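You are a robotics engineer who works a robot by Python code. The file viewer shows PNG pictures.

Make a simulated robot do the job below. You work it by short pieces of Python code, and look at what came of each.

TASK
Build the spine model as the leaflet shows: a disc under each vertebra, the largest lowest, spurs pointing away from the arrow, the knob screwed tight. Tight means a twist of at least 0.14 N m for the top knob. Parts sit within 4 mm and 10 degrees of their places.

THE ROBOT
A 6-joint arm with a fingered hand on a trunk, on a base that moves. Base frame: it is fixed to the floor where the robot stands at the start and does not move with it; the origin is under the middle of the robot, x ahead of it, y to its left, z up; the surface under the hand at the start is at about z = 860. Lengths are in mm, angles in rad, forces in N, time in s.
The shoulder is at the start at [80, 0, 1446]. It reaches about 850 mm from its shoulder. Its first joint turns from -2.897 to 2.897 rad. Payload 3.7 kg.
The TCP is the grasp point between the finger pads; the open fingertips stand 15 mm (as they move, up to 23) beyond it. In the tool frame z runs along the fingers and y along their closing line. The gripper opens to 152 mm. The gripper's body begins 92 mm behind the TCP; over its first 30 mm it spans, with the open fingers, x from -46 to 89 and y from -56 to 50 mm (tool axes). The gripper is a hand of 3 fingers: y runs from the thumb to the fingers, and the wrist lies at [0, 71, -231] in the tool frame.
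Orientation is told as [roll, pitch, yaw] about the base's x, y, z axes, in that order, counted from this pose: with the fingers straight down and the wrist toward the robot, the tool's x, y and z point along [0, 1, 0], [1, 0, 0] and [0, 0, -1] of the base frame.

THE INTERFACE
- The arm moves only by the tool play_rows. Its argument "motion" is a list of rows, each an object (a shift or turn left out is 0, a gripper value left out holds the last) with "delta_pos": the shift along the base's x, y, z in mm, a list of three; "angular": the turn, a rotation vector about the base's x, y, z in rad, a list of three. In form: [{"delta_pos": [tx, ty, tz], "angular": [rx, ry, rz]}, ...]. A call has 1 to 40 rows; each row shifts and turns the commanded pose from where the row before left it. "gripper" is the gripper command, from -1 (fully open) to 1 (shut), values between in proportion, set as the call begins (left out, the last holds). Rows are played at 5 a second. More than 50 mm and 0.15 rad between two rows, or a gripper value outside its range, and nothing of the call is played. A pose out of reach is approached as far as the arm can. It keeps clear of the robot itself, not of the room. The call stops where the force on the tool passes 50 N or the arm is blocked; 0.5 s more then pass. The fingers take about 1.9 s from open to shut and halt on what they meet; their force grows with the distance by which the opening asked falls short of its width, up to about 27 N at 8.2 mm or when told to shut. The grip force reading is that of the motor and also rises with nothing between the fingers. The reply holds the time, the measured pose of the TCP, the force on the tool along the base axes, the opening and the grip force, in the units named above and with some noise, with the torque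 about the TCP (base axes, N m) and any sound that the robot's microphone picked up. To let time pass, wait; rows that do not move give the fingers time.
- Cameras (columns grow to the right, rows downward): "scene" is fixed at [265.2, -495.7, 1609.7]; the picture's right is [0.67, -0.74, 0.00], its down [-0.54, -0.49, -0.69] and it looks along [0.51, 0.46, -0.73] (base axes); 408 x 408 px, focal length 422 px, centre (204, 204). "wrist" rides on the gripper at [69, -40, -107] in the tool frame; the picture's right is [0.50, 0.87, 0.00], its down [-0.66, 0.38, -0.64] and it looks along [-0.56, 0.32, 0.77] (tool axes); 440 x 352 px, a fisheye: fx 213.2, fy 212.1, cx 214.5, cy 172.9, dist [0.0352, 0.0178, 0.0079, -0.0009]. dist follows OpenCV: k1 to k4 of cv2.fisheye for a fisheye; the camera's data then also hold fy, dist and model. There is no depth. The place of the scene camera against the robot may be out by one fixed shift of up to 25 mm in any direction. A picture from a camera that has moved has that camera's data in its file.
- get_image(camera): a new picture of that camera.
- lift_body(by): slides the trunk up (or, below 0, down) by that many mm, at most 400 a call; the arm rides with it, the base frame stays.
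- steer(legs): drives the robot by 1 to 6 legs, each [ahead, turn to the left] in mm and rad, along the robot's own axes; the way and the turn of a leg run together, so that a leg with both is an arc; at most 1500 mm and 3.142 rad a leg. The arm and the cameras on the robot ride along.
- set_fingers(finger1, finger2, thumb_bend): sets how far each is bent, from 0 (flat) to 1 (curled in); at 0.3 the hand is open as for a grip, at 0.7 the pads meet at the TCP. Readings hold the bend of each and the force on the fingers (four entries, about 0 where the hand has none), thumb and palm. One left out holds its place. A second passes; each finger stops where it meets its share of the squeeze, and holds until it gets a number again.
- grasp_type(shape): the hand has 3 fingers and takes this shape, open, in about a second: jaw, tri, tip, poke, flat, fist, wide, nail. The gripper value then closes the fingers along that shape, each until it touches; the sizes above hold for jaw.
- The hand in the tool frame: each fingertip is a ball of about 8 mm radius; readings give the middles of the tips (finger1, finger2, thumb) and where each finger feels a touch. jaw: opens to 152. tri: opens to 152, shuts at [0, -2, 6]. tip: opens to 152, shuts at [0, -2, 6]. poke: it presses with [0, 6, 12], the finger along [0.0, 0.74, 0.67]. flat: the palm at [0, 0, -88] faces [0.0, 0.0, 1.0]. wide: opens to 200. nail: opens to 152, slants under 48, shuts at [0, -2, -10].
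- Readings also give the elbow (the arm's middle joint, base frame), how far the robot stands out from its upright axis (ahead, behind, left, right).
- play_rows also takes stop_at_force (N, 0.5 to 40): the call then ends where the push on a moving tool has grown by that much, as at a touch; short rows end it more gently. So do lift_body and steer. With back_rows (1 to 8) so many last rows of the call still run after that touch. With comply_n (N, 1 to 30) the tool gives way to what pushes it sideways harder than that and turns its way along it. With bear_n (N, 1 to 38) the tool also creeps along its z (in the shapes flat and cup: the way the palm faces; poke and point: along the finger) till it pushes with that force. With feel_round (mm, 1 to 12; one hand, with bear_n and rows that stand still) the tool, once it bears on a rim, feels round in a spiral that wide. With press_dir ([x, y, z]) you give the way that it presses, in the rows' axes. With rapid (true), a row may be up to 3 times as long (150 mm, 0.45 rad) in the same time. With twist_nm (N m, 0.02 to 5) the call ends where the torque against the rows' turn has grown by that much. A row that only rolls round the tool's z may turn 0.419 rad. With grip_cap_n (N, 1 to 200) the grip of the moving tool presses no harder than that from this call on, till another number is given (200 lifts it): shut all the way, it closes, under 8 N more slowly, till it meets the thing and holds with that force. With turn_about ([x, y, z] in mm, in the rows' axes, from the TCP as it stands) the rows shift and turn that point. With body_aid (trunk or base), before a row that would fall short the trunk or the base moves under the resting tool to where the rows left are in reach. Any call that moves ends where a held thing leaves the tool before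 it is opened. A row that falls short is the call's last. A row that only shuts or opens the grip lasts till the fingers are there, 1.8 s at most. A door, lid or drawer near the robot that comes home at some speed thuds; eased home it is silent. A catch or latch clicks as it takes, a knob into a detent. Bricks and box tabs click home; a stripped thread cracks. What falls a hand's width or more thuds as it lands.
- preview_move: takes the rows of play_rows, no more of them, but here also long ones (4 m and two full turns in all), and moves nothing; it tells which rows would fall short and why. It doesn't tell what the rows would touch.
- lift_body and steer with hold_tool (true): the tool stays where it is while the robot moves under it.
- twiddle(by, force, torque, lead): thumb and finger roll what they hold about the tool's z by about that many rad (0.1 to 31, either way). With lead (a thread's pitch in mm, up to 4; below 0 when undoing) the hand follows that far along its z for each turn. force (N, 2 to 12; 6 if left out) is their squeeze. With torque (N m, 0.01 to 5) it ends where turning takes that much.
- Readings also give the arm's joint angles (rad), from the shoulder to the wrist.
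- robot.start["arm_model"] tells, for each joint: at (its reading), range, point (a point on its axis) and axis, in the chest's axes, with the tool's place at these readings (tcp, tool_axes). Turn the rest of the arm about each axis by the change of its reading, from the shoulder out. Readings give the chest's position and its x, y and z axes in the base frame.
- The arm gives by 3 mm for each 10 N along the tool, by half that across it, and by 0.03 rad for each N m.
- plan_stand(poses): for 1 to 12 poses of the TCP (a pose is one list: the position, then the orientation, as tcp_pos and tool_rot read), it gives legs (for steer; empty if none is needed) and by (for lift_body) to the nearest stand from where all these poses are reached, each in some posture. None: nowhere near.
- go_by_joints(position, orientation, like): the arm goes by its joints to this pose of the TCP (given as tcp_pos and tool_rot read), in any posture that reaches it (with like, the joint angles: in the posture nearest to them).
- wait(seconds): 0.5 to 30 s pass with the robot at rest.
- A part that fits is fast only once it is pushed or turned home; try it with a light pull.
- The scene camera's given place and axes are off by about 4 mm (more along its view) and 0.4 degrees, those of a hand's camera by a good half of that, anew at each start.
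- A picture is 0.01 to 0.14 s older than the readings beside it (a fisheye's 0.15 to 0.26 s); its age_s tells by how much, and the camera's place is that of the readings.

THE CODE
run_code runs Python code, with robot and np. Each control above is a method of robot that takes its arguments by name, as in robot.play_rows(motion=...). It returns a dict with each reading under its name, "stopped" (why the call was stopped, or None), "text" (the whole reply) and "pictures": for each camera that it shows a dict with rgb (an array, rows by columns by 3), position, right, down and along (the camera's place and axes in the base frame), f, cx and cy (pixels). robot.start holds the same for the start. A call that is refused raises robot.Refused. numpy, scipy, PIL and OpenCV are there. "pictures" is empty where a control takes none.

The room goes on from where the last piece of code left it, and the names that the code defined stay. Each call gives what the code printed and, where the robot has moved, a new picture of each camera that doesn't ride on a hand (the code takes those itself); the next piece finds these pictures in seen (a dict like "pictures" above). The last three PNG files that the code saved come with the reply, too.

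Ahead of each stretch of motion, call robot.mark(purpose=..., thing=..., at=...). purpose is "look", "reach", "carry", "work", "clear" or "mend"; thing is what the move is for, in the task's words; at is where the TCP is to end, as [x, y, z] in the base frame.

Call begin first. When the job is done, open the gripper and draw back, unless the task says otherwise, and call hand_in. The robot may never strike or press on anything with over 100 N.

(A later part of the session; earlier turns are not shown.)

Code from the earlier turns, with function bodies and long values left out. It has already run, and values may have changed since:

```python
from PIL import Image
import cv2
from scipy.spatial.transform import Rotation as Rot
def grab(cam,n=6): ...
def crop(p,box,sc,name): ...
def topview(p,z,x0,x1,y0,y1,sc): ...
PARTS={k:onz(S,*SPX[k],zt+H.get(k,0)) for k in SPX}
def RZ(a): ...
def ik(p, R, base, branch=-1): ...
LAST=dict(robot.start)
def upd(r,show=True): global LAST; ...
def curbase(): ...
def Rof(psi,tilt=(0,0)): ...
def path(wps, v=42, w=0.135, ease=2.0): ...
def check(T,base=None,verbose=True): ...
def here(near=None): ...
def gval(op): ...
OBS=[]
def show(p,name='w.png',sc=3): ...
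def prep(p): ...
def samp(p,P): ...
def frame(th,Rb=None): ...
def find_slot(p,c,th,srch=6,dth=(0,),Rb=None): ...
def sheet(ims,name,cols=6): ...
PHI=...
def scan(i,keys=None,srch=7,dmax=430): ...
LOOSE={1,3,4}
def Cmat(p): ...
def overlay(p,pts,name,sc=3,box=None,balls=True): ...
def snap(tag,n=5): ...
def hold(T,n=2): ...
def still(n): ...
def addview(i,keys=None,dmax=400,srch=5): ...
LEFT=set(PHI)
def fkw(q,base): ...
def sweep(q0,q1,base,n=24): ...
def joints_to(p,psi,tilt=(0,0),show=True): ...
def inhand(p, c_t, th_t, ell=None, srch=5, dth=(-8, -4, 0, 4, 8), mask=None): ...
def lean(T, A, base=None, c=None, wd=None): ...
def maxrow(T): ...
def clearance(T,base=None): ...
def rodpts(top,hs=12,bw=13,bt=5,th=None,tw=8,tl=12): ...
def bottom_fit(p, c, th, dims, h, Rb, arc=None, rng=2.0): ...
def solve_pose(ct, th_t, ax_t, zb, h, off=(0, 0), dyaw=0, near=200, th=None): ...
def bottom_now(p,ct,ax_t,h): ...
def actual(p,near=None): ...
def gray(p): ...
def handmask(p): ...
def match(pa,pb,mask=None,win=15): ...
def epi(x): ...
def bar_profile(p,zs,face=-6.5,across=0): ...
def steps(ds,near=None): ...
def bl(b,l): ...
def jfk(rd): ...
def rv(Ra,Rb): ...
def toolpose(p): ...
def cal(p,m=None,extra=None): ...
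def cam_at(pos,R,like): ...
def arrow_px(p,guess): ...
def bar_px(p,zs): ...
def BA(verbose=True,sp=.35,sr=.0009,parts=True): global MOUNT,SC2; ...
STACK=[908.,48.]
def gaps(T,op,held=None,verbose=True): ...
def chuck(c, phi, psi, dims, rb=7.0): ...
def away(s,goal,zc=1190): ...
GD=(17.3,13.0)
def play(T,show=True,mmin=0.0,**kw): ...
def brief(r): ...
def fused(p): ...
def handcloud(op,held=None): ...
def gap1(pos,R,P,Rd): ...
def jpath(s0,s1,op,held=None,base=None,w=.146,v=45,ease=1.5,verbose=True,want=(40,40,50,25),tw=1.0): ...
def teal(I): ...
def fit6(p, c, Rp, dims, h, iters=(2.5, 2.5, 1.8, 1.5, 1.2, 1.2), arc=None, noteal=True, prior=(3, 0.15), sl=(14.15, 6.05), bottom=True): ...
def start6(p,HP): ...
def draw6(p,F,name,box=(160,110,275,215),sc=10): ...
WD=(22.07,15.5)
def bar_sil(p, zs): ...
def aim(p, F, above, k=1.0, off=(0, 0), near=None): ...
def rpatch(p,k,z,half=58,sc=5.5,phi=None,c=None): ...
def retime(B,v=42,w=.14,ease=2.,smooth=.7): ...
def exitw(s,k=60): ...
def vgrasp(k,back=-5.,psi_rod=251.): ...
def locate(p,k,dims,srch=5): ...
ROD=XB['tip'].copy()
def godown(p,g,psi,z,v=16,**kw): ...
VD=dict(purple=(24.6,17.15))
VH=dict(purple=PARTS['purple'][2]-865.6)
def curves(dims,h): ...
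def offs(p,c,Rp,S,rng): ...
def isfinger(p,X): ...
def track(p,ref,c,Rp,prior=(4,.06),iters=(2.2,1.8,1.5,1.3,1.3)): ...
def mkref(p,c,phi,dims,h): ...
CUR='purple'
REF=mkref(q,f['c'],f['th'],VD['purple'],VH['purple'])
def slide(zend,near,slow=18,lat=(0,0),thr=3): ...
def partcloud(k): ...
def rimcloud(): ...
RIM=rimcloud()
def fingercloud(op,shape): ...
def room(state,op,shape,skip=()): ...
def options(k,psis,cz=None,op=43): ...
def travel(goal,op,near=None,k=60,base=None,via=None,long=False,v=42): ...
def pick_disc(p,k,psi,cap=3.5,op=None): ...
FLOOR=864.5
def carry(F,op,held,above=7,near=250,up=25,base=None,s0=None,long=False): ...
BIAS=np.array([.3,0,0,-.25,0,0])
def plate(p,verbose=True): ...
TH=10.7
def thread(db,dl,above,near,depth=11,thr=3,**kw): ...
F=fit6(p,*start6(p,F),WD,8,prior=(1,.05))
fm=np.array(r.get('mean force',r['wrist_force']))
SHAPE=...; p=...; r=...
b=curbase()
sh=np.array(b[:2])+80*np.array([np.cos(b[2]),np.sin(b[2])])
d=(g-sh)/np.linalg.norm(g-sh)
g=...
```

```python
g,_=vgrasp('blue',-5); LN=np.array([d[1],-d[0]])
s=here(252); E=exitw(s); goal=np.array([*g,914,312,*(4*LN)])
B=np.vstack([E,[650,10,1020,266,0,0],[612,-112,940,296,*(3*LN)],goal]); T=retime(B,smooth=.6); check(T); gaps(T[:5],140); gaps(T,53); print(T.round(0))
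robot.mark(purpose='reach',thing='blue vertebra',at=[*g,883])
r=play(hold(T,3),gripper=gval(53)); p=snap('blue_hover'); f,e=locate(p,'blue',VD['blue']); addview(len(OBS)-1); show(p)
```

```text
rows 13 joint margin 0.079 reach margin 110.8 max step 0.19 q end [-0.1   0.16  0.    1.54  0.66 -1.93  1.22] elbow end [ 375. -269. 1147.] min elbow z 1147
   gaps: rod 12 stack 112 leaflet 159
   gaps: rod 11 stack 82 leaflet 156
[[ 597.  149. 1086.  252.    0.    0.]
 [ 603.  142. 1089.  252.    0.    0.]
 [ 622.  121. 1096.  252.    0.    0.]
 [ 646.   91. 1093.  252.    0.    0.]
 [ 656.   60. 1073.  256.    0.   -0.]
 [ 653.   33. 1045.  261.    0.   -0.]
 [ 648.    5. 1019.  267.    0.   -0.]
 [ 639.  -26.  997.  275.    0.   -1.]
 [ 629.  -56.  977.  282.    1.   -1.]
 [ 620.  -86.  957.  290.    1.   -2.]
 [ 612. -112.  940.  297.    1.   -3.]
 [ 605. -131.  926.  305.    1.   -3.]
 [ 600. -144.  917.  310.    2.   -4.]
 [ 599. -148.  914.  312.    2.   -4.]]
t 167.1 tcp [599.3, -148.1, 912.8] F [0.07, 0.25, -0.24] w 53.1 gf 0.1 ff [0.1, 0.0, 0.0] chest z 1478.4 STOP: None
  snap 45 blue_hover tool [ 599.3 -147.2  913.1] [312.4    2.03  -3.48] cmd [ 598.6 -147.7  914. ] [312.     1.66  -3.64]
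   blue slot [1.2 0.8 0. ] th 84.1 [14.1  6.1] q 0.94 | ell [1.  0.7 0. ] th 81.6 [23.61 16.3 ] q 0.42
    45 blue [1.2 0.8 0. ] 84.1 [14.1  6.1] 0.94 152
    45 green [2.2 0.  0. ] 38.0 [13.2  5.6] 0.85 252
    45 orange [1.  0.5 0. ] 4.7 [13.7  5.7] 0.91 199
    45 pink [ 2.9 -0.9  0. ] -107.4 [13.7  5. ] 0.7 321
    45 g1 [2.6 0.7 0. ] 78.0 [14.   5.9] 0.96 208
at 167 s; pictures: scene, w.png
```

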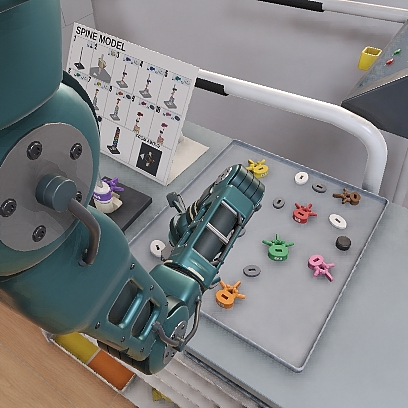

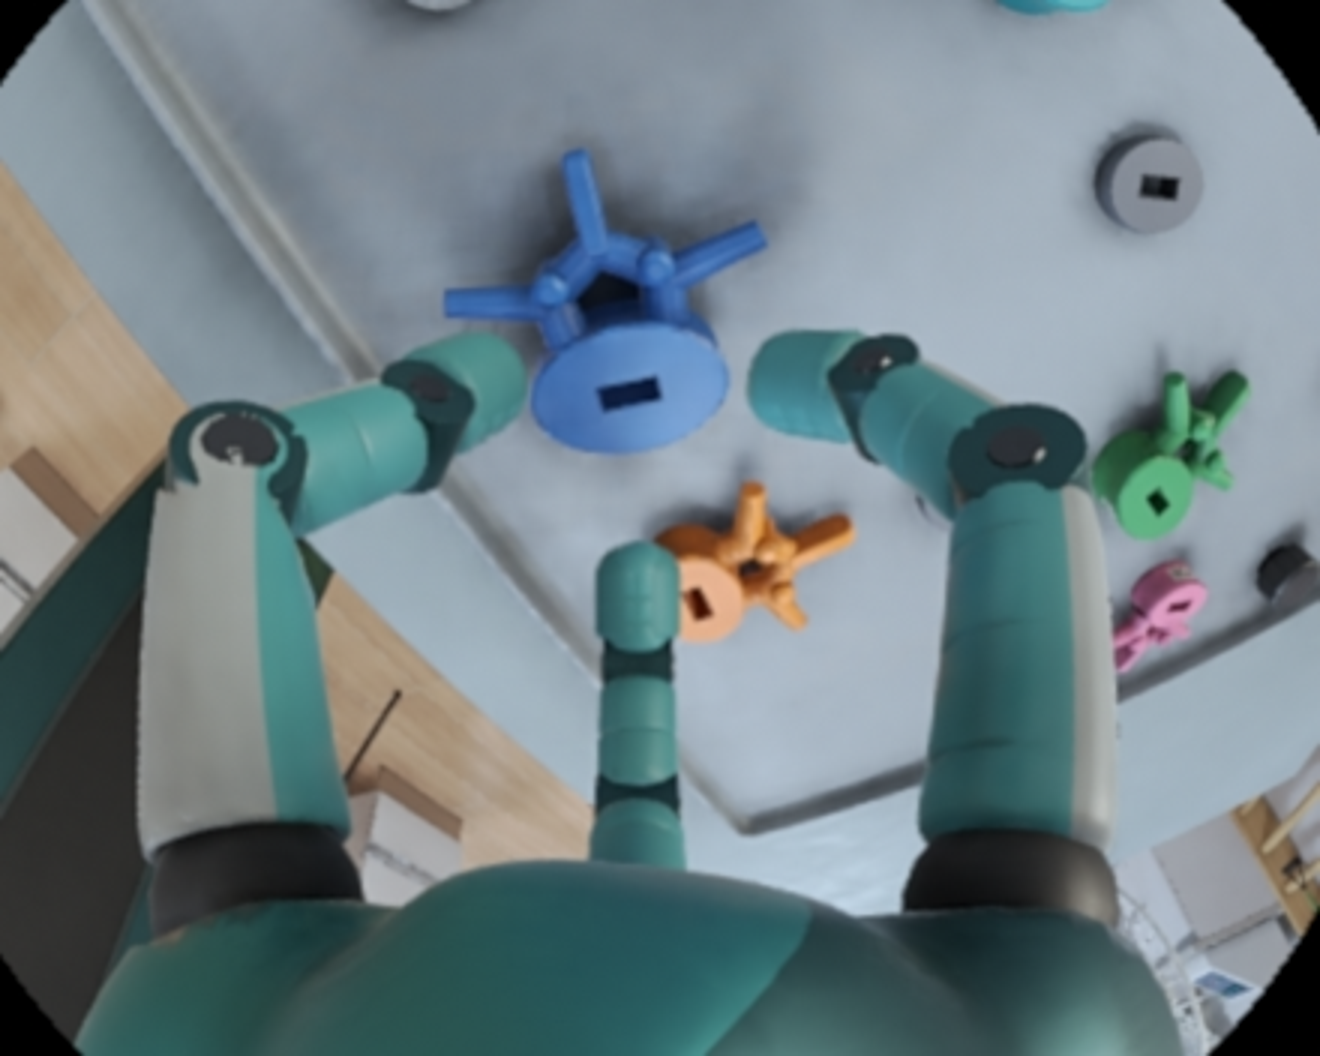

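```python
LOOSE.add(45); PHI['blue']=84.6; g,_=vgrasp('blue',-5.3)
T=path([here(312),[*g,903,320.5,*(3.3*LN)],[*g,893,323.2,*(1.5*LN)],[*g,883,323.2,0,0]],v=4.5,w=.07,ease=1); check(T)
r=play(T,stop_at_force=3)
def grip_vert(k,cap=4.5):
    global CUR,REF
    r=play(still(6),gripper=1,grip_cap_n=cap); print(r['fingertips'])
    q=snap(k+'_grip'); CUR=k; h=PARTS[k][2]-FLOOR; VH[k]=h
    f=find_slot(q,PARTS[k],PHI[k],7,(-6,-3,0,3,6)); print('   moved',(f['c']-PARTS[k]).round(1),round(f['th']-PHI[k],1),f['dims'].round(2))
    t,R=toolpose(q); Rp=RZ(np.radians(f['th'])); sp_=R.T@Rp[:,0]
    F=dict(c=f['c'],Rp=Rp,ct=R.T@(f['c']-t),ax=-R.T@Rp[:,2],th=np.degrees(np.arctan2(sp_[0],sp_[1])),h=h,dims=VD[k],sym=False)
    print('   in hand',F['ct'].round(2),round(F['th'],1)); draw6(q,F,'a.png',(130,50,300,220),7); LEFT.discard(k); return q,F
if r['stopped'] is None: q,F0=grip_vert('blue')
```

```text
rows 8 joint margin 0.030 reach margin 80.5 max step 0.06 q end [-0.12  0.25  0.    1.29  0.58 -1.95  1.01] elbow end [ 404. -258. 1157.] min elbow z 1147
t 169.0 tcp [598.3, -148.3, 882.0] F [-0.6, 0.7, -0.4] w 53.1 gf 0.1 ff [0.0, 0.0, 0.1] chest z 1478.4 STOP: None
t 170.9 tcp [598.2, -148.3, 882.1] F [0.15, 0.14, 0.07] w 39.1 gf 2.5 ff [2.6, 2.7, 2.7] chest z 1478.4 STOP: None
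   | touch: [[18.3, 12.0, 5.4], [-12.4, 7.4, 6.2], [-1.5, -21.4, 6.0]]
[[24.6, 13.8, 6.2], [-19.7, 10.6, 5.3], [0.0, -29.1, 6.1]]
  snap 46 blue_grip tool [ 598.7 -147.2  881.8] [323.54   0.23   0.18] cmd [ 598.5 -148.   883. ] [323.2  -0.   -0. ]
   moved [-0.5 -3.2  0. ] -1.0 [14.23  6.42]
   in hand [ 0.95 -0.91 -3.27] 120.0
at 171 s; pictures: scene, a.png
```

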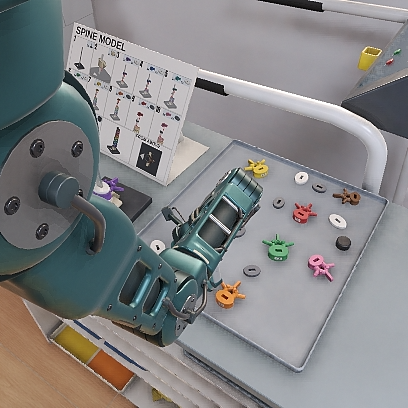

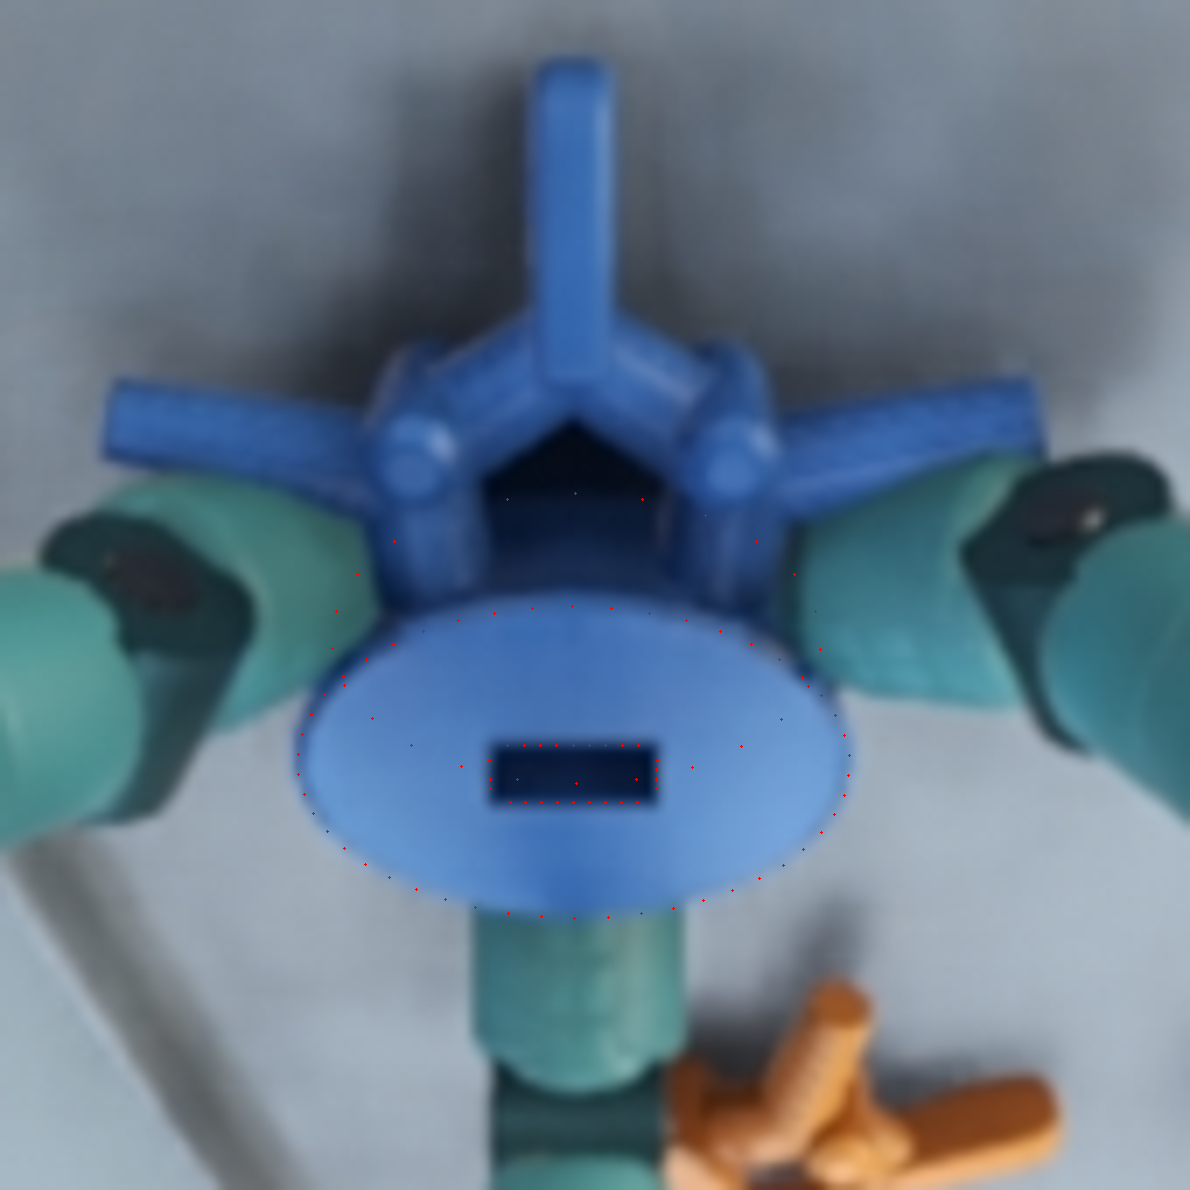

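```python
def procpts(p,F,dz=8.5):
    c=F['c']-F['Rp'][:,2]*dz; M=F['Rp'][:,:2]; a,b=F['dims']
    xs=np.arange(b+2,b+48,.25); ys=np.arange(-46,46,.25); X,Y=np.meshgrid(xs,ys,indexing='ij'); I=samp(p,c+np.stack([X,Y],-1)@M.T)
    ch=lambda I:(I+8)/(I+8).sum(-1,keepdims=True)-1/3
    col=ch(samp(p,c+np.array([[b+27,0],[b+30,0],[b+33,0]])@M.T)).mean(0); u=col/np.linalg.norm(col); C=ch(I); s=C@u; perp=np.linalg.norm(C-s[...,None]*u,axis=-1)
    m=((s>.55*np.linalg.norm(col))&(perp<.45*s)).astype(np.uint8); m=cv2.morphologyEx(m,cv2.MORPH_OPEN,np.ones((5,5),np.uint8)); sm=cv2.GaussianBlur(m.astype(np.float32),(0,0),4)
    gx,gy=np.gradient(sm); P=[];N=[]
    for cnt in cv2.findContours(m,cv2.RETR_EXTERNAL,cv2.CHAIN_APPROX_NONE)[0]:
        for j,i in cnt[::4,0]:
            n=-np.array([gx[i,j],gy[i,j]]); 
            if np.linalg.norm(n)<.03 or i<6: continue
            n/=np.linalg.norm(n); x=np.array([xs[i],ys[j]])
            if (x[0]>b+24 and abs(x[1])<8) or (abs(x[1])>.6*a+8 and n[0]>-.35): P.append(x); N.append(n)
    return np.array(P),np.array(N),dz
def mkref2(p,F):
    S=curves(F['dims'],F['h'])[:2]; P,N,dz=procpts(p,F); S.append(('bot',P,N,dz,0))
    J,o,ok,nm=offs(p,F['c'],F['Rp'],S,1.3)
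    S[2]=('bot',P+N*o[nm=='bot'][:,None],N,dz,0); J,o,ok,nm=offs(p,F['c'],F['Rp'],S,1.3); ok&=np.abs(o)<.9
    print('   ref',{k:int(((nm==k)&ok).sum()) for k in('slot','top','bot')}); return dict(S=S,o=o,ok=ok,h=F['h'],dims=F['dims'])
def track(p,ref,c,Rp,prior=(4,.04),iters=(2.,1.6,1.3,1.3,1.3)):
    S=ref['S']; c=np.array(c,float); c0=c.copy(); R0_=Rp.copy()
    for rng in iters:
        J,o,ok,nm=offs(p,c,Rp,S,rng); o=o-ref['o']; w0=(ok&ref['ok'])*np.where(nm=='slot',2.,np.where(nm=='bot',1.,.5)); w=w0.copy()
        cur=np.r_[Rp.T@(c-c0),Rp.T@Rot.from_matrix(Rp@R0_.T).as_rotvec()]; lam=np.diag(np.array([.01,.01,1/prior[0],1/prior[1],1/prior[1],.1])**2)*.6**2
        for _ in range(10):
            x=np.linalg.solve(J.T@(J*w[:,None])+lam,J.T@(w*o)-lam@cur); e=o-J@x; w=w0/(1+(e/.35)**2)
        c=c+Rp@x[:3]; Rp=Rp@Rot.from_rotvec(x[3:]).as_matrix()
    t,R=toolpose(p); sp_=R.T@Rp[:,0]
    out=dict(c=c,Rp=Rp,ct=R.T@(c-t),ax=-R.T@Rp[:,2],th=np.degrees(np.arctan2(sp_[0],sp_[1])),h=ref['h'],dims=ref['dims'],sym=False)
    print('   track ct',out['ct'].round(2),'lean',np.degrees(out['ax'][:2]).round(1),'th %.1f'%out['th'],{k:(int((w0[nm==k]>0).sum()),round(float(w[nm==k].sum()/max(w0[nm==k].sum(),1e-9)),2)) for k in('slot','top','bot')})
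    return out
def drawref(p,F,ref,name,box=(130,20,300,220),sc=6):
    pts=np.vstack([F['c']-F['Rp'][:,2]*d+P@F['Rp'][:,:2].T for nm,P,N,d,sg in ref['S']])[ref['ok']]; overlay(p,pts,name,sc,box,False)
# test on the purple pictures
CUR='purple'; qq=cal(OBS[35]); ff=find_slot(qq,np.array([679.3,-303,885.87]),-144.5,2); Fp=dict(c=ff['c'],Rp=RZ(np.radians(ff['th'])),dims=VD['purple'],h=21.3); RP=mkref2(qq,Fp)
for i in (36,37):
    pp=cal(OBS[i]); G=track(pp,RP,*start6(pp,dict(ct=np.array([1.7,2.2,3.5]),th=122,ax=[0,0,1]))); bottom_now(pp,G['ct'],G['ax'],21.3)
CUR='blue'; REF=mkref2(q,F0); drawref(q,F0,REF,'b.png')
s0=here(323); want=solve_pose(F0['ct'],F0['th'],F0['ax'],ROD[2]+7.5,F0['h'],near=250)+BIAS
B=np.vstack([s0,[*s0[:2],893,323,*(1.5*LN)],[*s0[:2],903,320,*(3.3*LN)],path([[s0[0]+1,s0[1]+5,918,311,*(4*LN)],[610,-90,1030,280,*(3*LN)],[*(want[:2]+[8,-135]),want[2]-32,260,0,0],[*(want[:2]+[3,-65]),want[2]+12,254,0,0],[*(want[:2]+[0,-12]),want[2]+13,*want[3:]],want],v=10,w=.03,ease=.01)])
T=retime(B,smooth=.3); check(T); gaps(T[2:-1],39,(40,18)); print(T.round(0))
```

```text
ref {'slot': 26, 'top': 57, 'bot': 79}
   track ct [1.22 2.55 4.63] lean [ 0.9 -0.9] th 121.2 {'slot': (26, 0.9), 'top': (52, 0.83), 'bot': (79, 0.53)}
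   underside: back -1.53 left -1.34 above tip 1.1 | bore leans back 1.31 left 0.02 deg
   track ct [1.31 2.61 4.85] lean [-0.1 -0.5] th 121.5 {'slot': (26, 0.87), 'top': (54, 0.83), 'bot': (79, 0.53)}
   underside: back -0.00 left -0.41 above tip -11.6 | bore leans back 0.25 left 0.21 deg
   ref {'slot': 26, 'top': 56, 'bot': 80}
rows 16 joint margin 0.042 reach margin 80.4 max step 0.21 q end [-0.78  0.75  0.    1.63  0.2  -1.7   2.93] elbow end [ 444.  -84. 1252.] min elbow z 1147
   gaps: rod 14 stack 152 leaflet 247
[[ 599. -148.  883.  323.   -0.   -0.]
 [ 599. -148.  892.  322.    1.   -1.]
 [ 599. -146.  908.  317.    1.   -3.]
 [ 601. -142.  923.  309.    2.   -4.]
 [ 604. -135.  945.  302.    2.   -4.]
 [ 607. -123.  970.  295.    2.   -3.]
 [ 609. -108.  999.  287.    1.   -3.]
 [ 610.  -89. 1032.  280.    1.   -3.]
 [ 609.  -67. 1064.  274.    1.   -2.]
 [ 607.  -44. 1095.  269.    1.   -1.]
 [ 604.  -18. 1125.  264.    0.   -0.]
 [ 602.   10. 1152.  260.    0.   -0.]
 [ 599.   40. 1177.  257.    0.   -0.]
 [ 597.   74. 1196.  255.    0.   -0.]
 [ 594.  112. 1199.  252.    0.   -0.]
 [ 593.  141. 1193.  250.    0.   -0.]
 [ 593.  148. 1187.  250.    0.   -0.]]
at 171 s; pictures: b.png
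```

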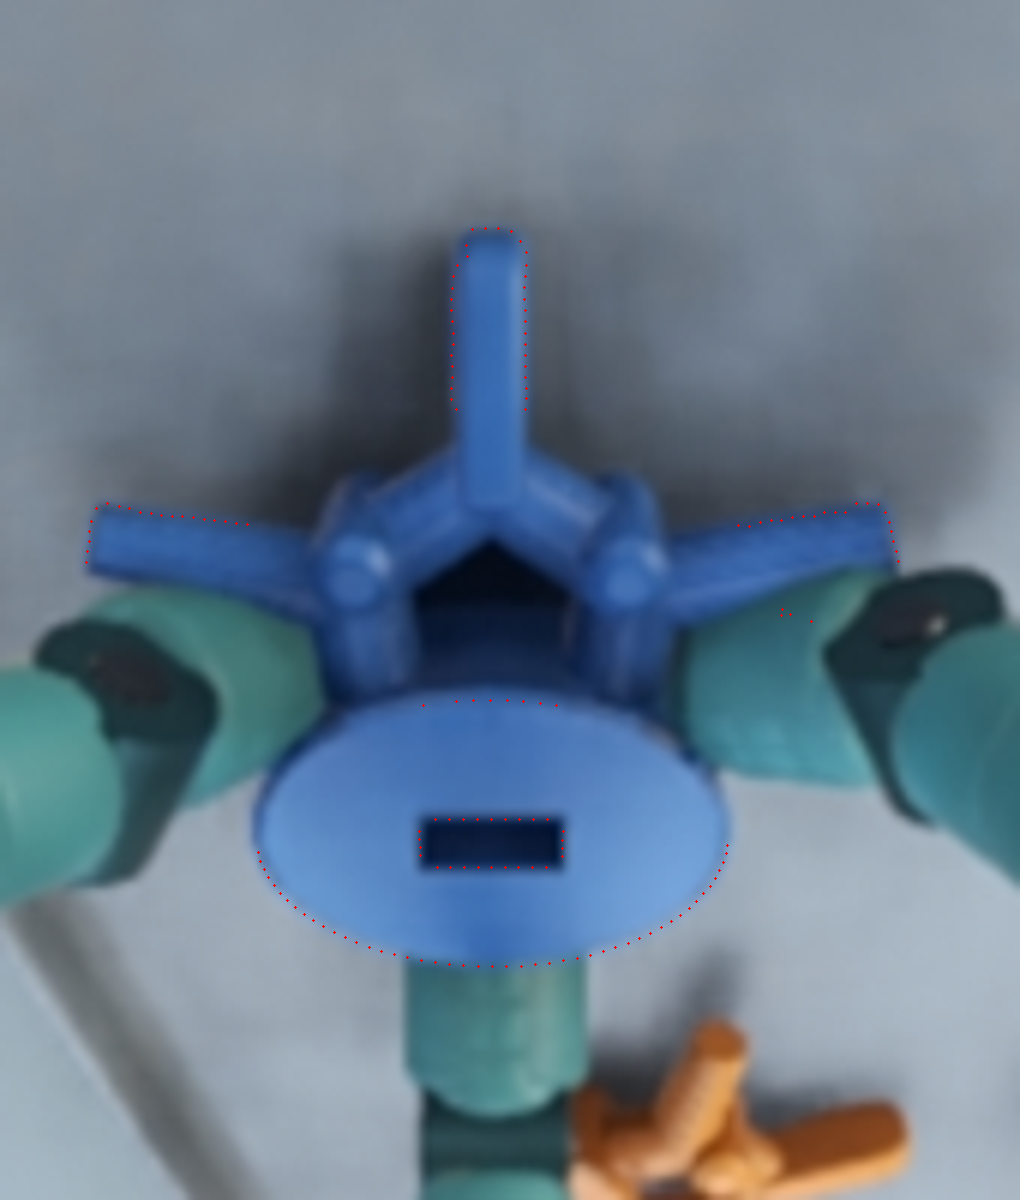

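```python
robot.mark(purpose='carry',thing='blue vertebra',at=[593,148,1086])
r=play(hold(T,3)); p=snap('blue_over',8); F=track(p,REF,*start6(p,F0)); bottom_now(p,F['ct'],F['ax'],F['h']); plate(p); drawref(p,F,REF,'a.png')
```

```text
t 175.2 tcp [591.9, 149.1, 1185.9] F [0.27, 0.19, -0.33] w 39.5 gf 2.6 ff [2.4, 3.2, 2.1] chest z 1478.4 STOP: None
   | touch: [[17.7, 11.6, 5.0], [-14.1, 7.9, 5.8], [-2.3, -21.7, 5.4]]
  snap 47 blue_over tool [ 592.6  148.9 1185.7] [250.72   0.43  -0.39] cmd [ 593.3  148.1 1186.7] [250.41   0.24  -0.17]
   track ct [-1.62  0.7   2.79] lean [ 0.9 -1. ] th 119.2 {'slot': (6, 0.91), 'top': (38, 0.38), 'bot': (79, 0.63)}
   underside: back -2.54 left 1.00 above tip 0.4 | bore leans back 1.78 left 0.79 deg
   plate back -0.12 left 0.05 turn -0.05 grow -0.21 [6, 7, 17, 26]
at 175 s; pictures: scene, a.png
```

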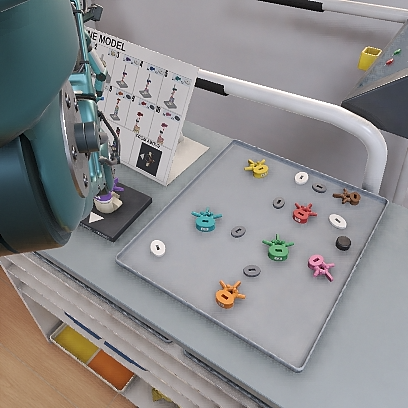

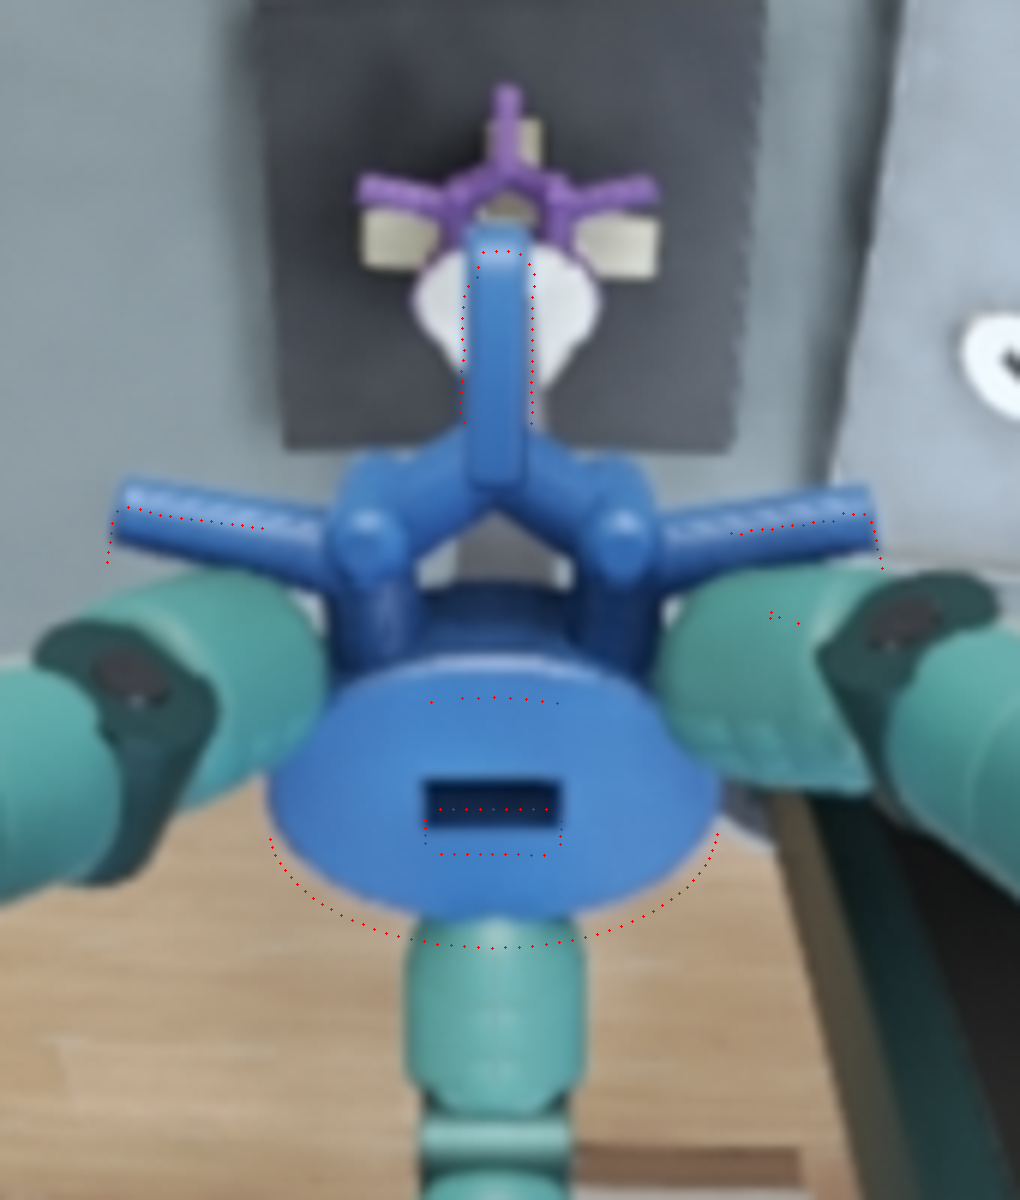

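```python
def retrack(p,F0,zs=(-2,0,2,3.5,5)):
    best=None
    for z in zs:
        G=dict(F0); G['ct']=np.r_[F0['ct'][:2],z]; c,Rp=start6(p,G); t,R=toolpose(p)
        f=find_slot(p,c,0,2,(0,),Rb=Rp)
        if f is None: continue
        d=np.linalg.norm(f['c']-c)
        if best is None or (f['score']>6 and d<best[0]): best=(d if f['score']>6 else 99,f['c'],Rp,z)
    print('   start z',best[3],'off %.2f'%best[0]); return track(p,REF,best[1],best[2])
F=retrack(p,F0); bottom_now(p,F['ct'],F['ax'],F['h']); drawref(p,F,REF,'a.png')
o,u=bar_sil(p,np.arange(1076,1100,6)); print(o.round(2))
```

```text
start z 3.5 off 0.15
   track ct [ 0.54 -0.52  4.51] lean [-0.5 -0.1] th 119.3 {'slot': (26, 0.91), 'top': (56, 0.78), 'bot': (77, 0.65)}
   underside: back -0.64 left 0.95 above tip -1.3 | bore leans back 0.14 left 0.69 deg
[[1076.     -1.23   -0.96   10.77]
 [1082.     -0.23    0.6     6.25]
 [1088.     -0.6    -0.26   10.9 ]
 [1094.      0.24    0.2    10.98]]
at 175 s; pictures: a.png
```

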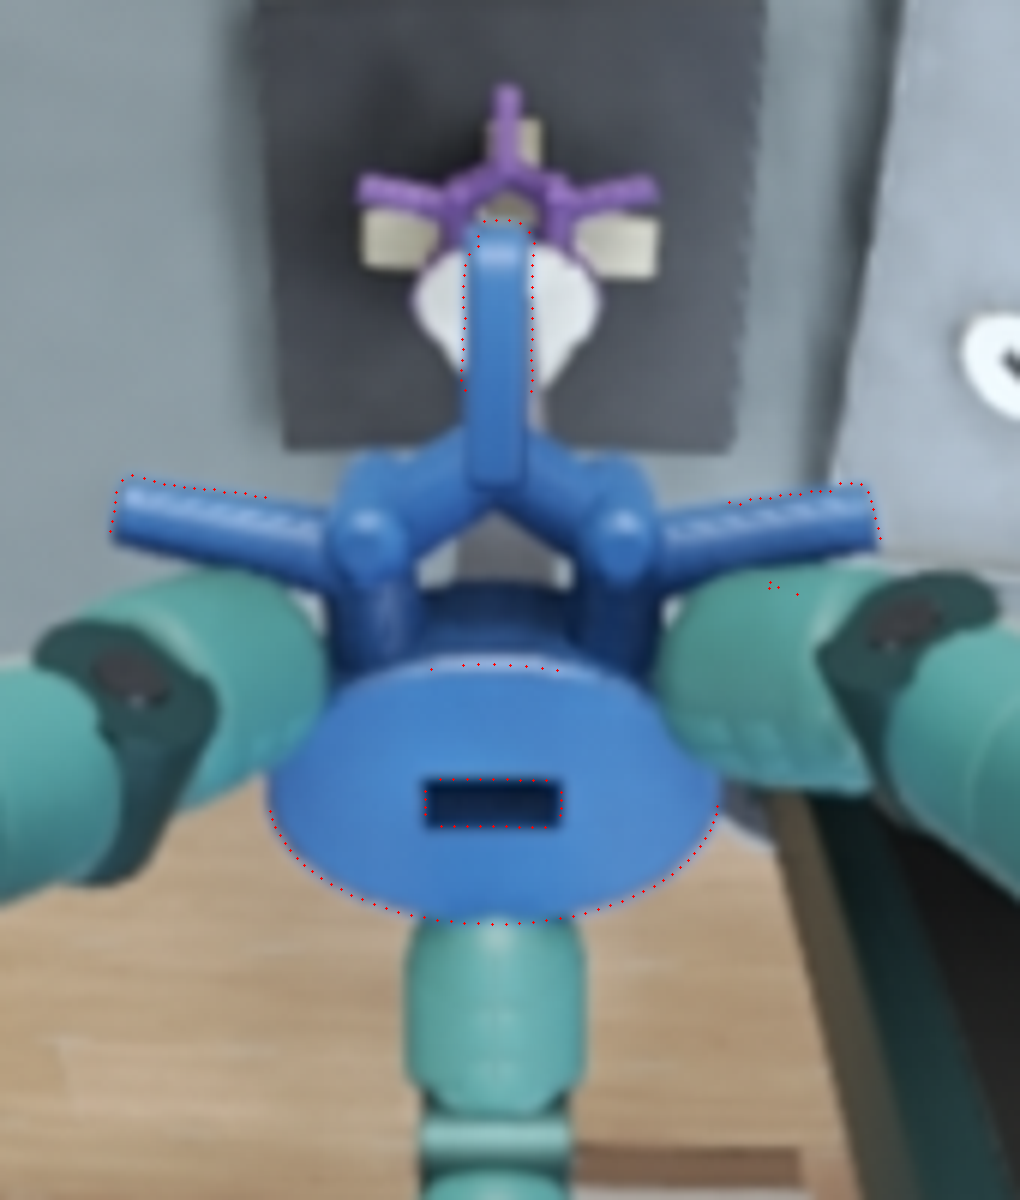

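```python
def finish(near,shape,tag,thing,zend=1086,slow=16,box=(110,10,320,200)):
    global SHAPE
    fm=np.array(LAST.get('mean force',LAST['wrist_force']))
    if LAST['stopped'] is not None or np.linalg.norm(fm[:2])>1.6 or fm[2]>1.3: print('HOLD',fm); return False
    r=slide(zend,near,slow=slow,lat=np.clip(frame(TH).T@fm*.3,-.4,.4))
    if r['stopped'] is not None: print('HOLD in slide'); return False
    robot.mark(purpose='clear',thing=thing,at=[655,80,float(zend+10)])
    if shape: r=upd(robot.grasp_type(shape=shape)); SHAPE=shape
    p=snap(tag); crop(p,box,5,'b.png'); return True
T=hold(steps([[*bl(.7,-.7),0],[0,0,-1]]+[[0,0,-1.8]]*2+[[0,0,-2.4]]*3,250),2); r=play(T,stop_at_force=3)
p=snap('blue_in'); F=track(p,REF,*start6(p,F)); bottom_now(p,F['ct'],F['ax'],F['h'])
finish(250,'nail','blue_rel','blue vertebra')
STACK[0]=970; options('w1',range(236,300,6)); options('w5',range(200,250,8),cz=1240)
```

```text
t 177.5 tcp [594.0, 148.4, 1173.8] F [0.06, -0.37, -0.41] w 38.9 gf 3.5 ff [1.9, 3.2, 2.1] chest z 1478.4 STOP: None
   | touch: [[17.2, 12.2, 5.1], [-13.9, 6.8, 5.9], [-2.1, -21.8, 5.7]]
  snap 48 blue_in tool [ 593.5  148.6 1173.8] [250.74   0.41  -0.37] cmd [ 594.1  147.5 1174.9] [250.41   0.24  -0.17]
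   track ct [ 0.51 -0.4   4.73] lean [-0.5  0.8] th 119.5 {'slot': (26, 0.87), 'top': (56, 0.84), 'bot': (77, 0.65)}
   underside: back -0.14 left 0.20 above tip -13.4 | bore leans back -0.41 left -0.05 deg
t 179.0 tcp [593.4, 148.5, 1158.2] F [0.9, 0.5, -0.6] w 38.9 gf 3.5 ff [2.2, 3.4, 2.1] chest z 1478.4 STOP: None
   | touch: [[18.4, 12.6, 4.9], [-14.1, 6.8, 5.5], [-2.3, -21.9, 6.0]]
t 181.2 tcp [592.9, 149.5, 1083.8] F [-1.4, -1.0, -1.6] w 39.0 gf 3.0 ff [1.9, 3.3, 2.0] chest z 1478.4 STOP: None
   | touch: [[18.3, 12.6, 4.4], [-13.6, 6.9, 5.4], [-1.8, -22.5, 6.6]]
t 182.1 tcp [593.4, 149.3, 1084.2] F [-0.1, 0.6, -0.5] w 142.5 gf 0.1 ff [0.0, 0.0, 0.0] chest z 1478.4 STOP: None
   | heard: thud
  snap 49 blue_rel tool [ 594.   148.4 1084.7] [250.73   0.44  -0.44] cmd [ 594.1  147.4 1086. ] [250.41   0.24  -0.17]
236 rod yaw 273 r 25.5 margin 0.30 0.24 reach 92 {'rim': -1.7}
242 rod yaw 279 r 25.4 margin 0.45 0.38 reach 90 {'rim': -4.9}
248 rod yaw 285 r 25.4 margin 0.59 0.51 reach 88 {'rim': -6.7}
254 rod yaw 291 r 25.5 margin 0.73 0.63 reach 85 {'rim': -7.5}
260 rod yaw 297 r 25.5 margin 0.85 0.75 reach 83 {'rim': -7.9}
266 rod yaw 303 r 25.5 margin 0.90 0.76 reach 79 {'rim': -8.0}
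272 rod yaw 309 r 25.6 margin 0.84 0.69 reach 76 {'rim': -8.0}
278 rod yaw 315 r 25.6 margin 0.78 0.63 reach 72 {'rim': -7.9}
284 rod yaw 321 r 25.5 margin 0.71 0.57 reach 68 {'rim': -7.7}
290 rod yaw 327 r 25.5 margin 0.65 0.51 reach 63 {'rim': -7.0}
296 rod yaw 333 r 25.5 margin 0.59 0.45 reach 58 {'rim': -6.1}
200 rod yaw 225 r 25.4 margin 0.30 0.26 reach 14 {'brown': -4.9, 'red': 11.6, 'rim': 10.1}
208 rod yaw 233 r 25.5 margin 0.49 0.42 reach 8 {'brown': -2.6, 'rim': 8.7}
216 rod yaw 241 r 25.5 margin 0.36 0.59 reach 2 {'brown': 4.0, 'rim': 8.7}
224 rod yaw 249 r 25.6 margin 0.20 0.43 reach -5 {'brown': 11.6, 'rim': 10.1}
232 rod yaw 257 r 25.6 margin 0.20 0.20 reach -13 {'rim': 12.6}
240 rod yaw 265 r 25.5 margin 0.20 0.20 reach -21 {}
248 rod yaw 273 r 25.5 margin 0.20 0.20 reach -29 {'red': 14.2, 'knob': 13.8}
at 182 s; pictures: scene, b.png
```

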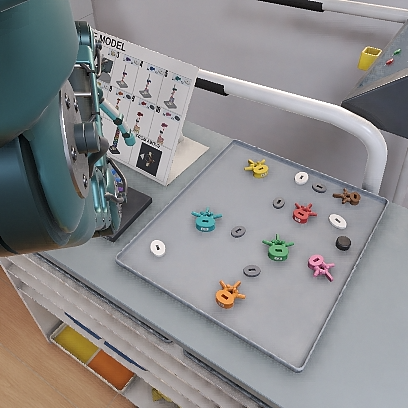

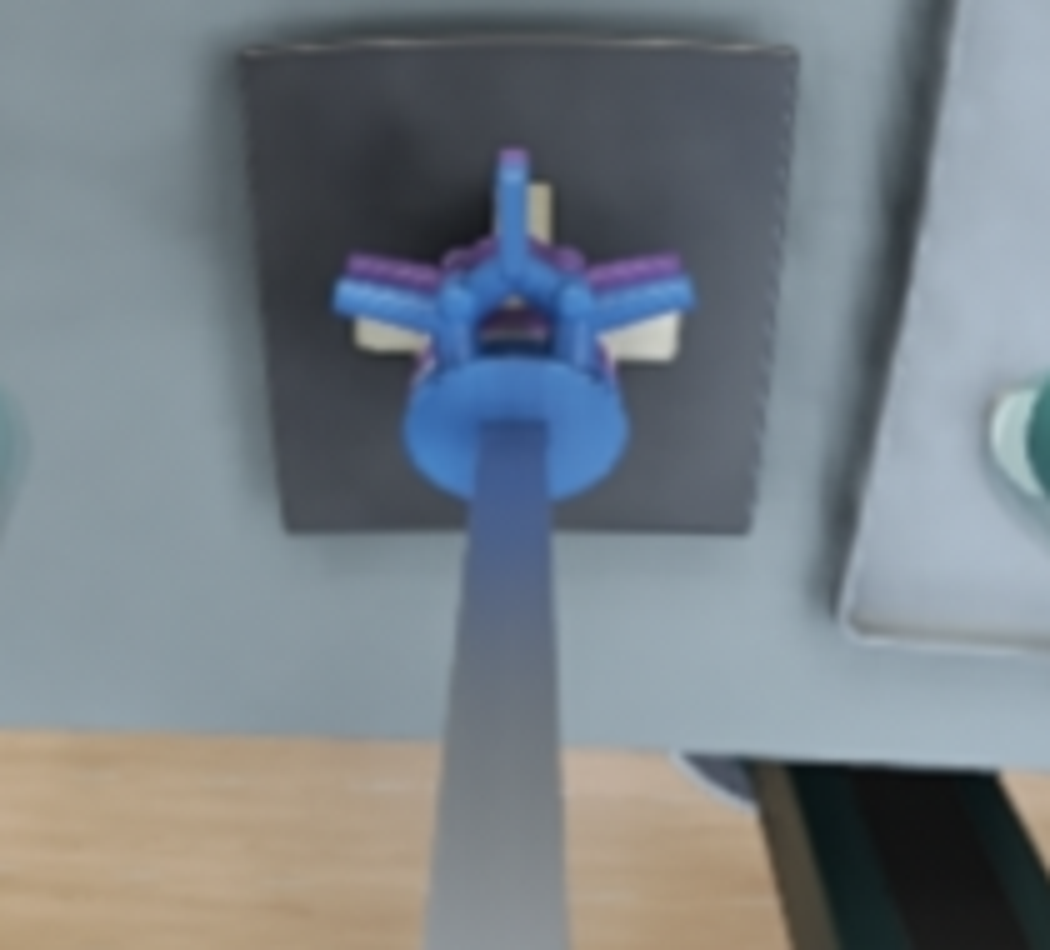

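```python
import inspect
print(LAST['text']); print(VD, VH, BIAS, LEFT, WD, GD)
s=grab('scene',4); crop(s,(0,0,408,408),3,'s.png')
p=grab('wrist',3); show(p,'w.png',2.5)
```

```text
t: 182.1
tcp_pos: [593.4, 149.3, 1084.2]
tool_rot: [0.006, 0.009, -1.908]
wrist_force: [-0.1, 0.6, -0.5]
ft_torque: [0.01, 0.01, 0.01]
grip_width: 142.5
gripper_force: 0.1
shape: nail
bend: [0.32, 0.31, 0.33]
finger forces: [0.0, 0.0, 0.1, 0.0, 0.0, 0.0]
fingertips: [[70.6, 41.1, 6.5], [-71.5, 40.6, 7.7], [-1.0, -82.0, 7.7]]
joint angles: [-0.78, 0.592, 0.0, 1.501, 0.201, -1.412, 2.864]
elbow: [422.8, -115.1, 1214.6]
trunk travel left (down, up): [-839.0, 1.0]
robot x, y, heading: [206.2, -299.1, 0.141]
stands out: [553.0, 268.0, 477.0, 304.0]
chest position: [209.2, -300.6, 1478.4]
chest axes: [[0.9901, 0.1403, 0.0], [-0.1403, 0.9901, -0.0002], [0.0, 0.0002, 1.0]]
heard: thud
{'purple': (24.6, 17.15), 'blue': (23.6, 16.5), 'teal': (22.3, 15.9), 'green': (21, 15.2), 'yellow': (20, 14.6), 'orange': (18.9, 14), 'red': (17.6, 13.1), 'pink': (15.5, 12), 'brown': (14, 11)} {'purple': np.float64(20.193799334643472), 'blue': np.float64(20.623109817195314)} [ 0.3   0.    0.   -0.25  0.    0.  ] {'w1', 'w5', 'brown', 'g2', 'red', 'g3', 'pink', 'green', 'g4', 'w4', 'g1', 'orange', 'yellow', 'teal'} (22.07, 15.5) (17.3, 13.0)
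at 182 s; pictures: s.png, w.png
```

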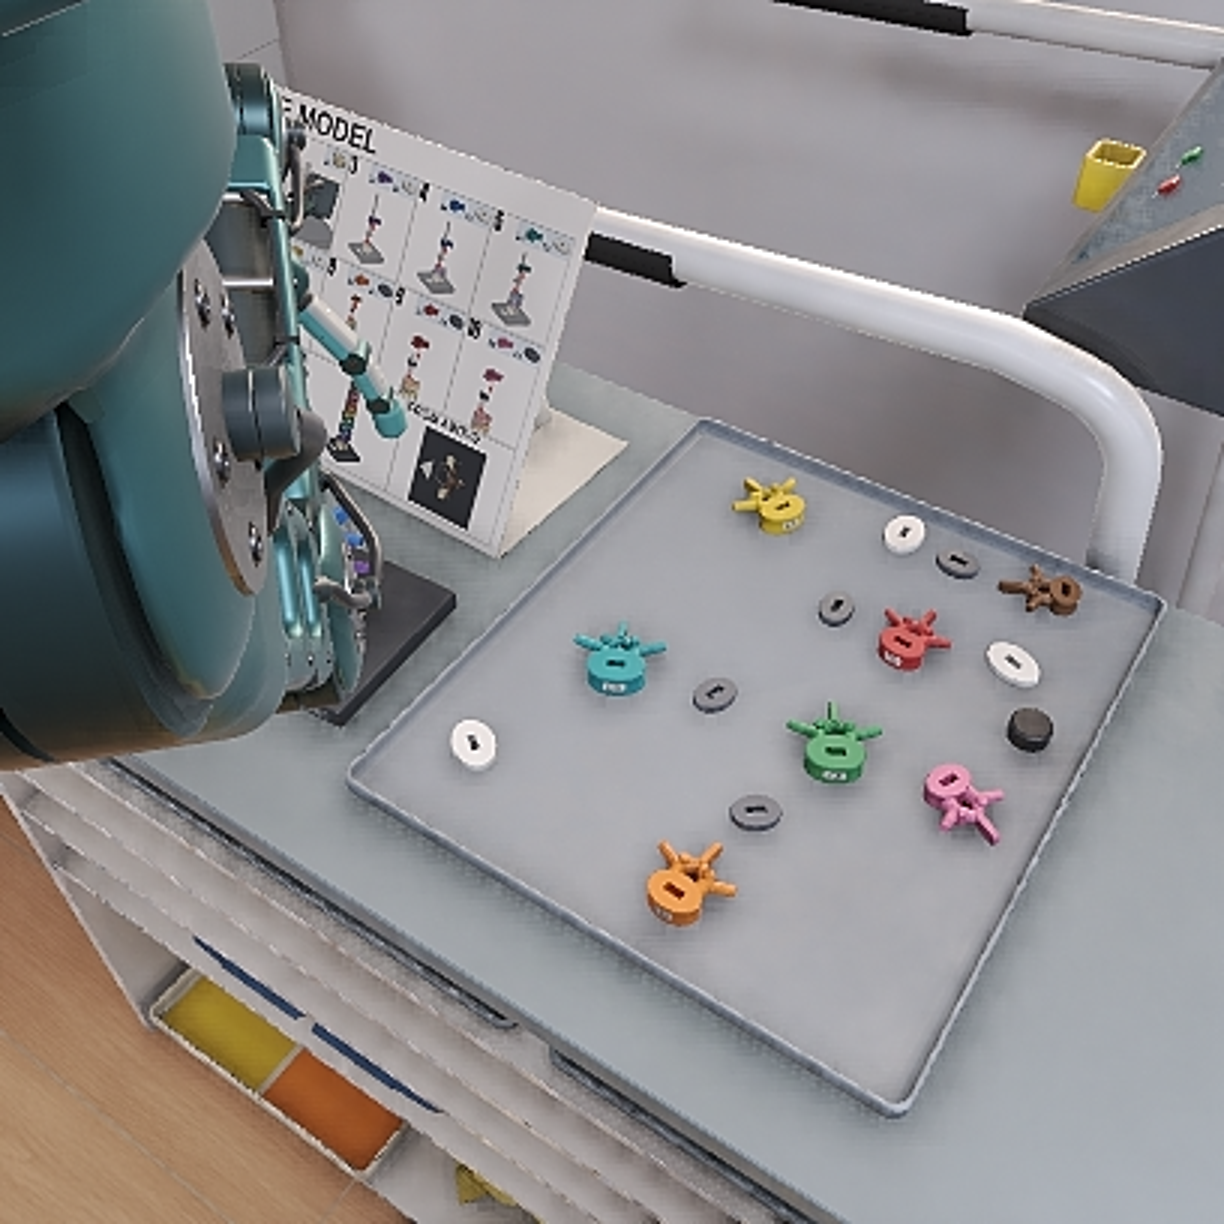

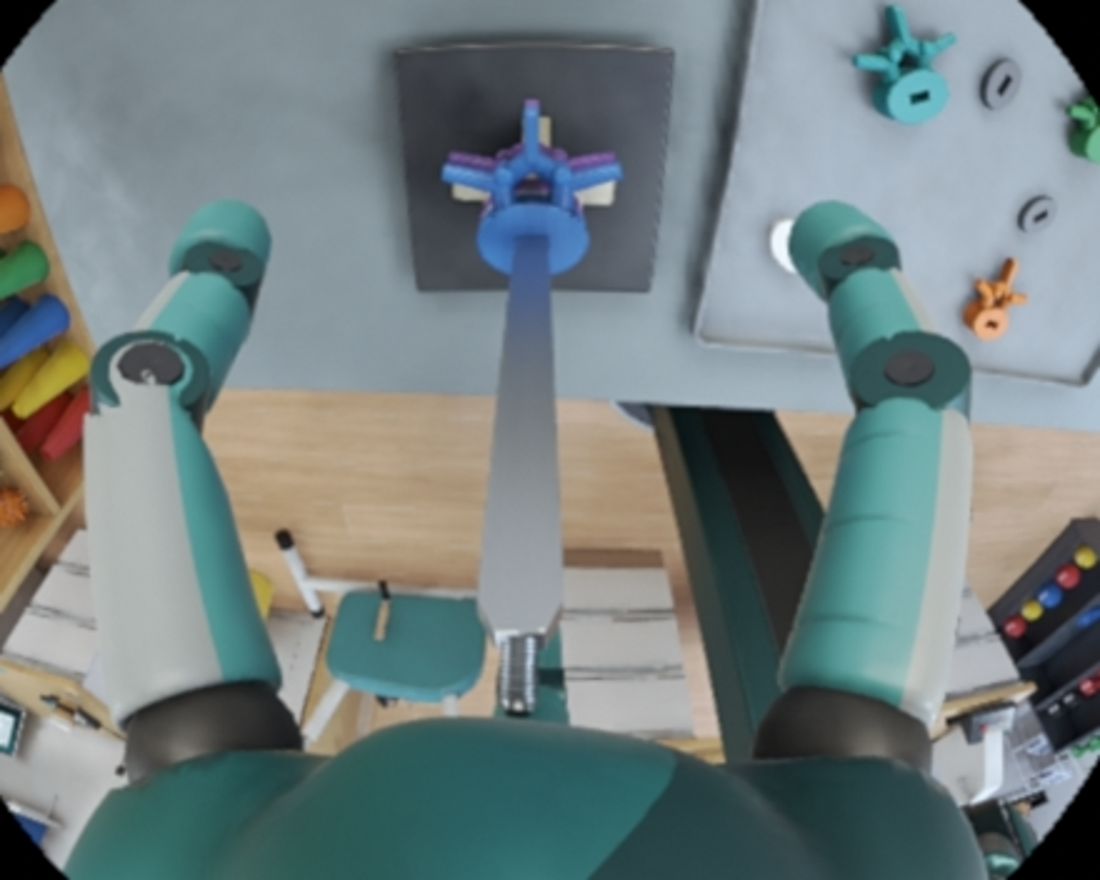

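```python
print([(i,o['tag']) for i,o in enumerate(OBS)])
p=cal(OBS[-1])
a=topview(p,877,480,700,-160,80,4.5).copy()
def mk(a,X,x1,y1,sc,col=(255,0,0)):
    cv2.circle(a,(int((y1-X[1])*sc),int((x1-X[0])*sc)),2,col,-1)
for X in RIM[::2]: mk(a,X,700,80,4.5)
mk(a,PARTS['w1'],700,80,4.5,(0,0,255))
Image.fromarray(a).save('a.png')
options('w1',range(220,300,6))
```

```text
[(0, 'start'), (1, 'turn1'), (2, 'drive'), (3, 'sac_hi'), (4, 'sac_lo'), (5, 'sac_lo2'), (6, 'sac_lo3'), (7, 'sac_at'), (8, 'sac_grip'), (9, 'sac_up'), (10, 'sac_pre'), (11, 'rod1'), (12, 'rod2'), (13, 'sac_in1'), (14, 'sac_in2'), (15, 'sac_in3'), (16, 'sac_rel'), (17, 'w3_hover'), (18, 'w3_touch'), (19, 'w3_touch2'), (20, 'w3_grip'), (21, 'w3_up'), (22, 'w3_mend'), (23, 'w3_nail'), (24, 'w3_nail2'), (25, 'w3_sweep'), (26, 'w3_grip2'), (27, 'w3_up2'), (28, 'w3_over'), (29, 'w3_4mm'), (30, 'w3_in1'), (31, 'w3_in2'), (32, 'w3_in3'), (33, 'w3_rel'), (34, 'purple_hover'), (35, 'purple_grip'), (36, 'purple_over'), (37, 'purple_in1'), (38, 'purple_low'), (39, 'purple_rel'), (40, 'w2_hover'), (41, 'w2_grip'), (42, 'w2_over'), (43, 'w2_in'), (44, 'w2_rel'), (45, 'blue_hover'), (46, 'blue_grip'), (47, 'blue_over'), (48, 'blue_in'), (49, 'blue_rel')]
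220 rod yaw 257 r 25.6 margin -0.13 -0.13 reach 95 {'rim': 11.8}
226 rod yaw 263 r 25.5 margin 0.02 0.00 reach 94 {'rim': 6.2}
232 rod yaw 269 r 25.5 margin 0.19 0.15 reach 93 {'rim': 1.2}
238 rod yaw 275 r 25.4 margin 0.35 0.29 reach 91 {'rim': -2.9}
244 rod yaw 281 r 25.4 margin 0.50 0.42 reach 89 {'rim': -5.8}
250 rod yaw 287 r 25.5 margin 0.64 0.55 reach 87 {'rim': -6.9}
256 rod yaw 293 r 25.5 margin 0.77 0.67 reach 84 {'rim': -7.9}
262 rod yaw 299 r 25.5 margin 0.89 0.78 reach 82 {'rim': -8.0}
268 rod yaw 305 r 25.6 margin 0.88 0.74 reach 78 {'rim': -8.3}
274 rod yaw 311 r 25.6 margin 0.82 0.67 reach 75 {'rim': -8.1}
280 rod yaw 317 r 25.6 margin 0.75 0.61 reach 71 {'rim': -7.9}
286 rod yaw 323 r 25.5 margin 0.69 0.55 reach 66 {'rim': -7.3}
292 rod yaw 329 r 25.5 margin 0.63 0.49 reach 62 {'rim': -6.6}
298 rod yaw 335 r 25.4 margin 0.57 0.43 reach 56 {'rim': -5.7}
at 182 s; pictures: a.png
```

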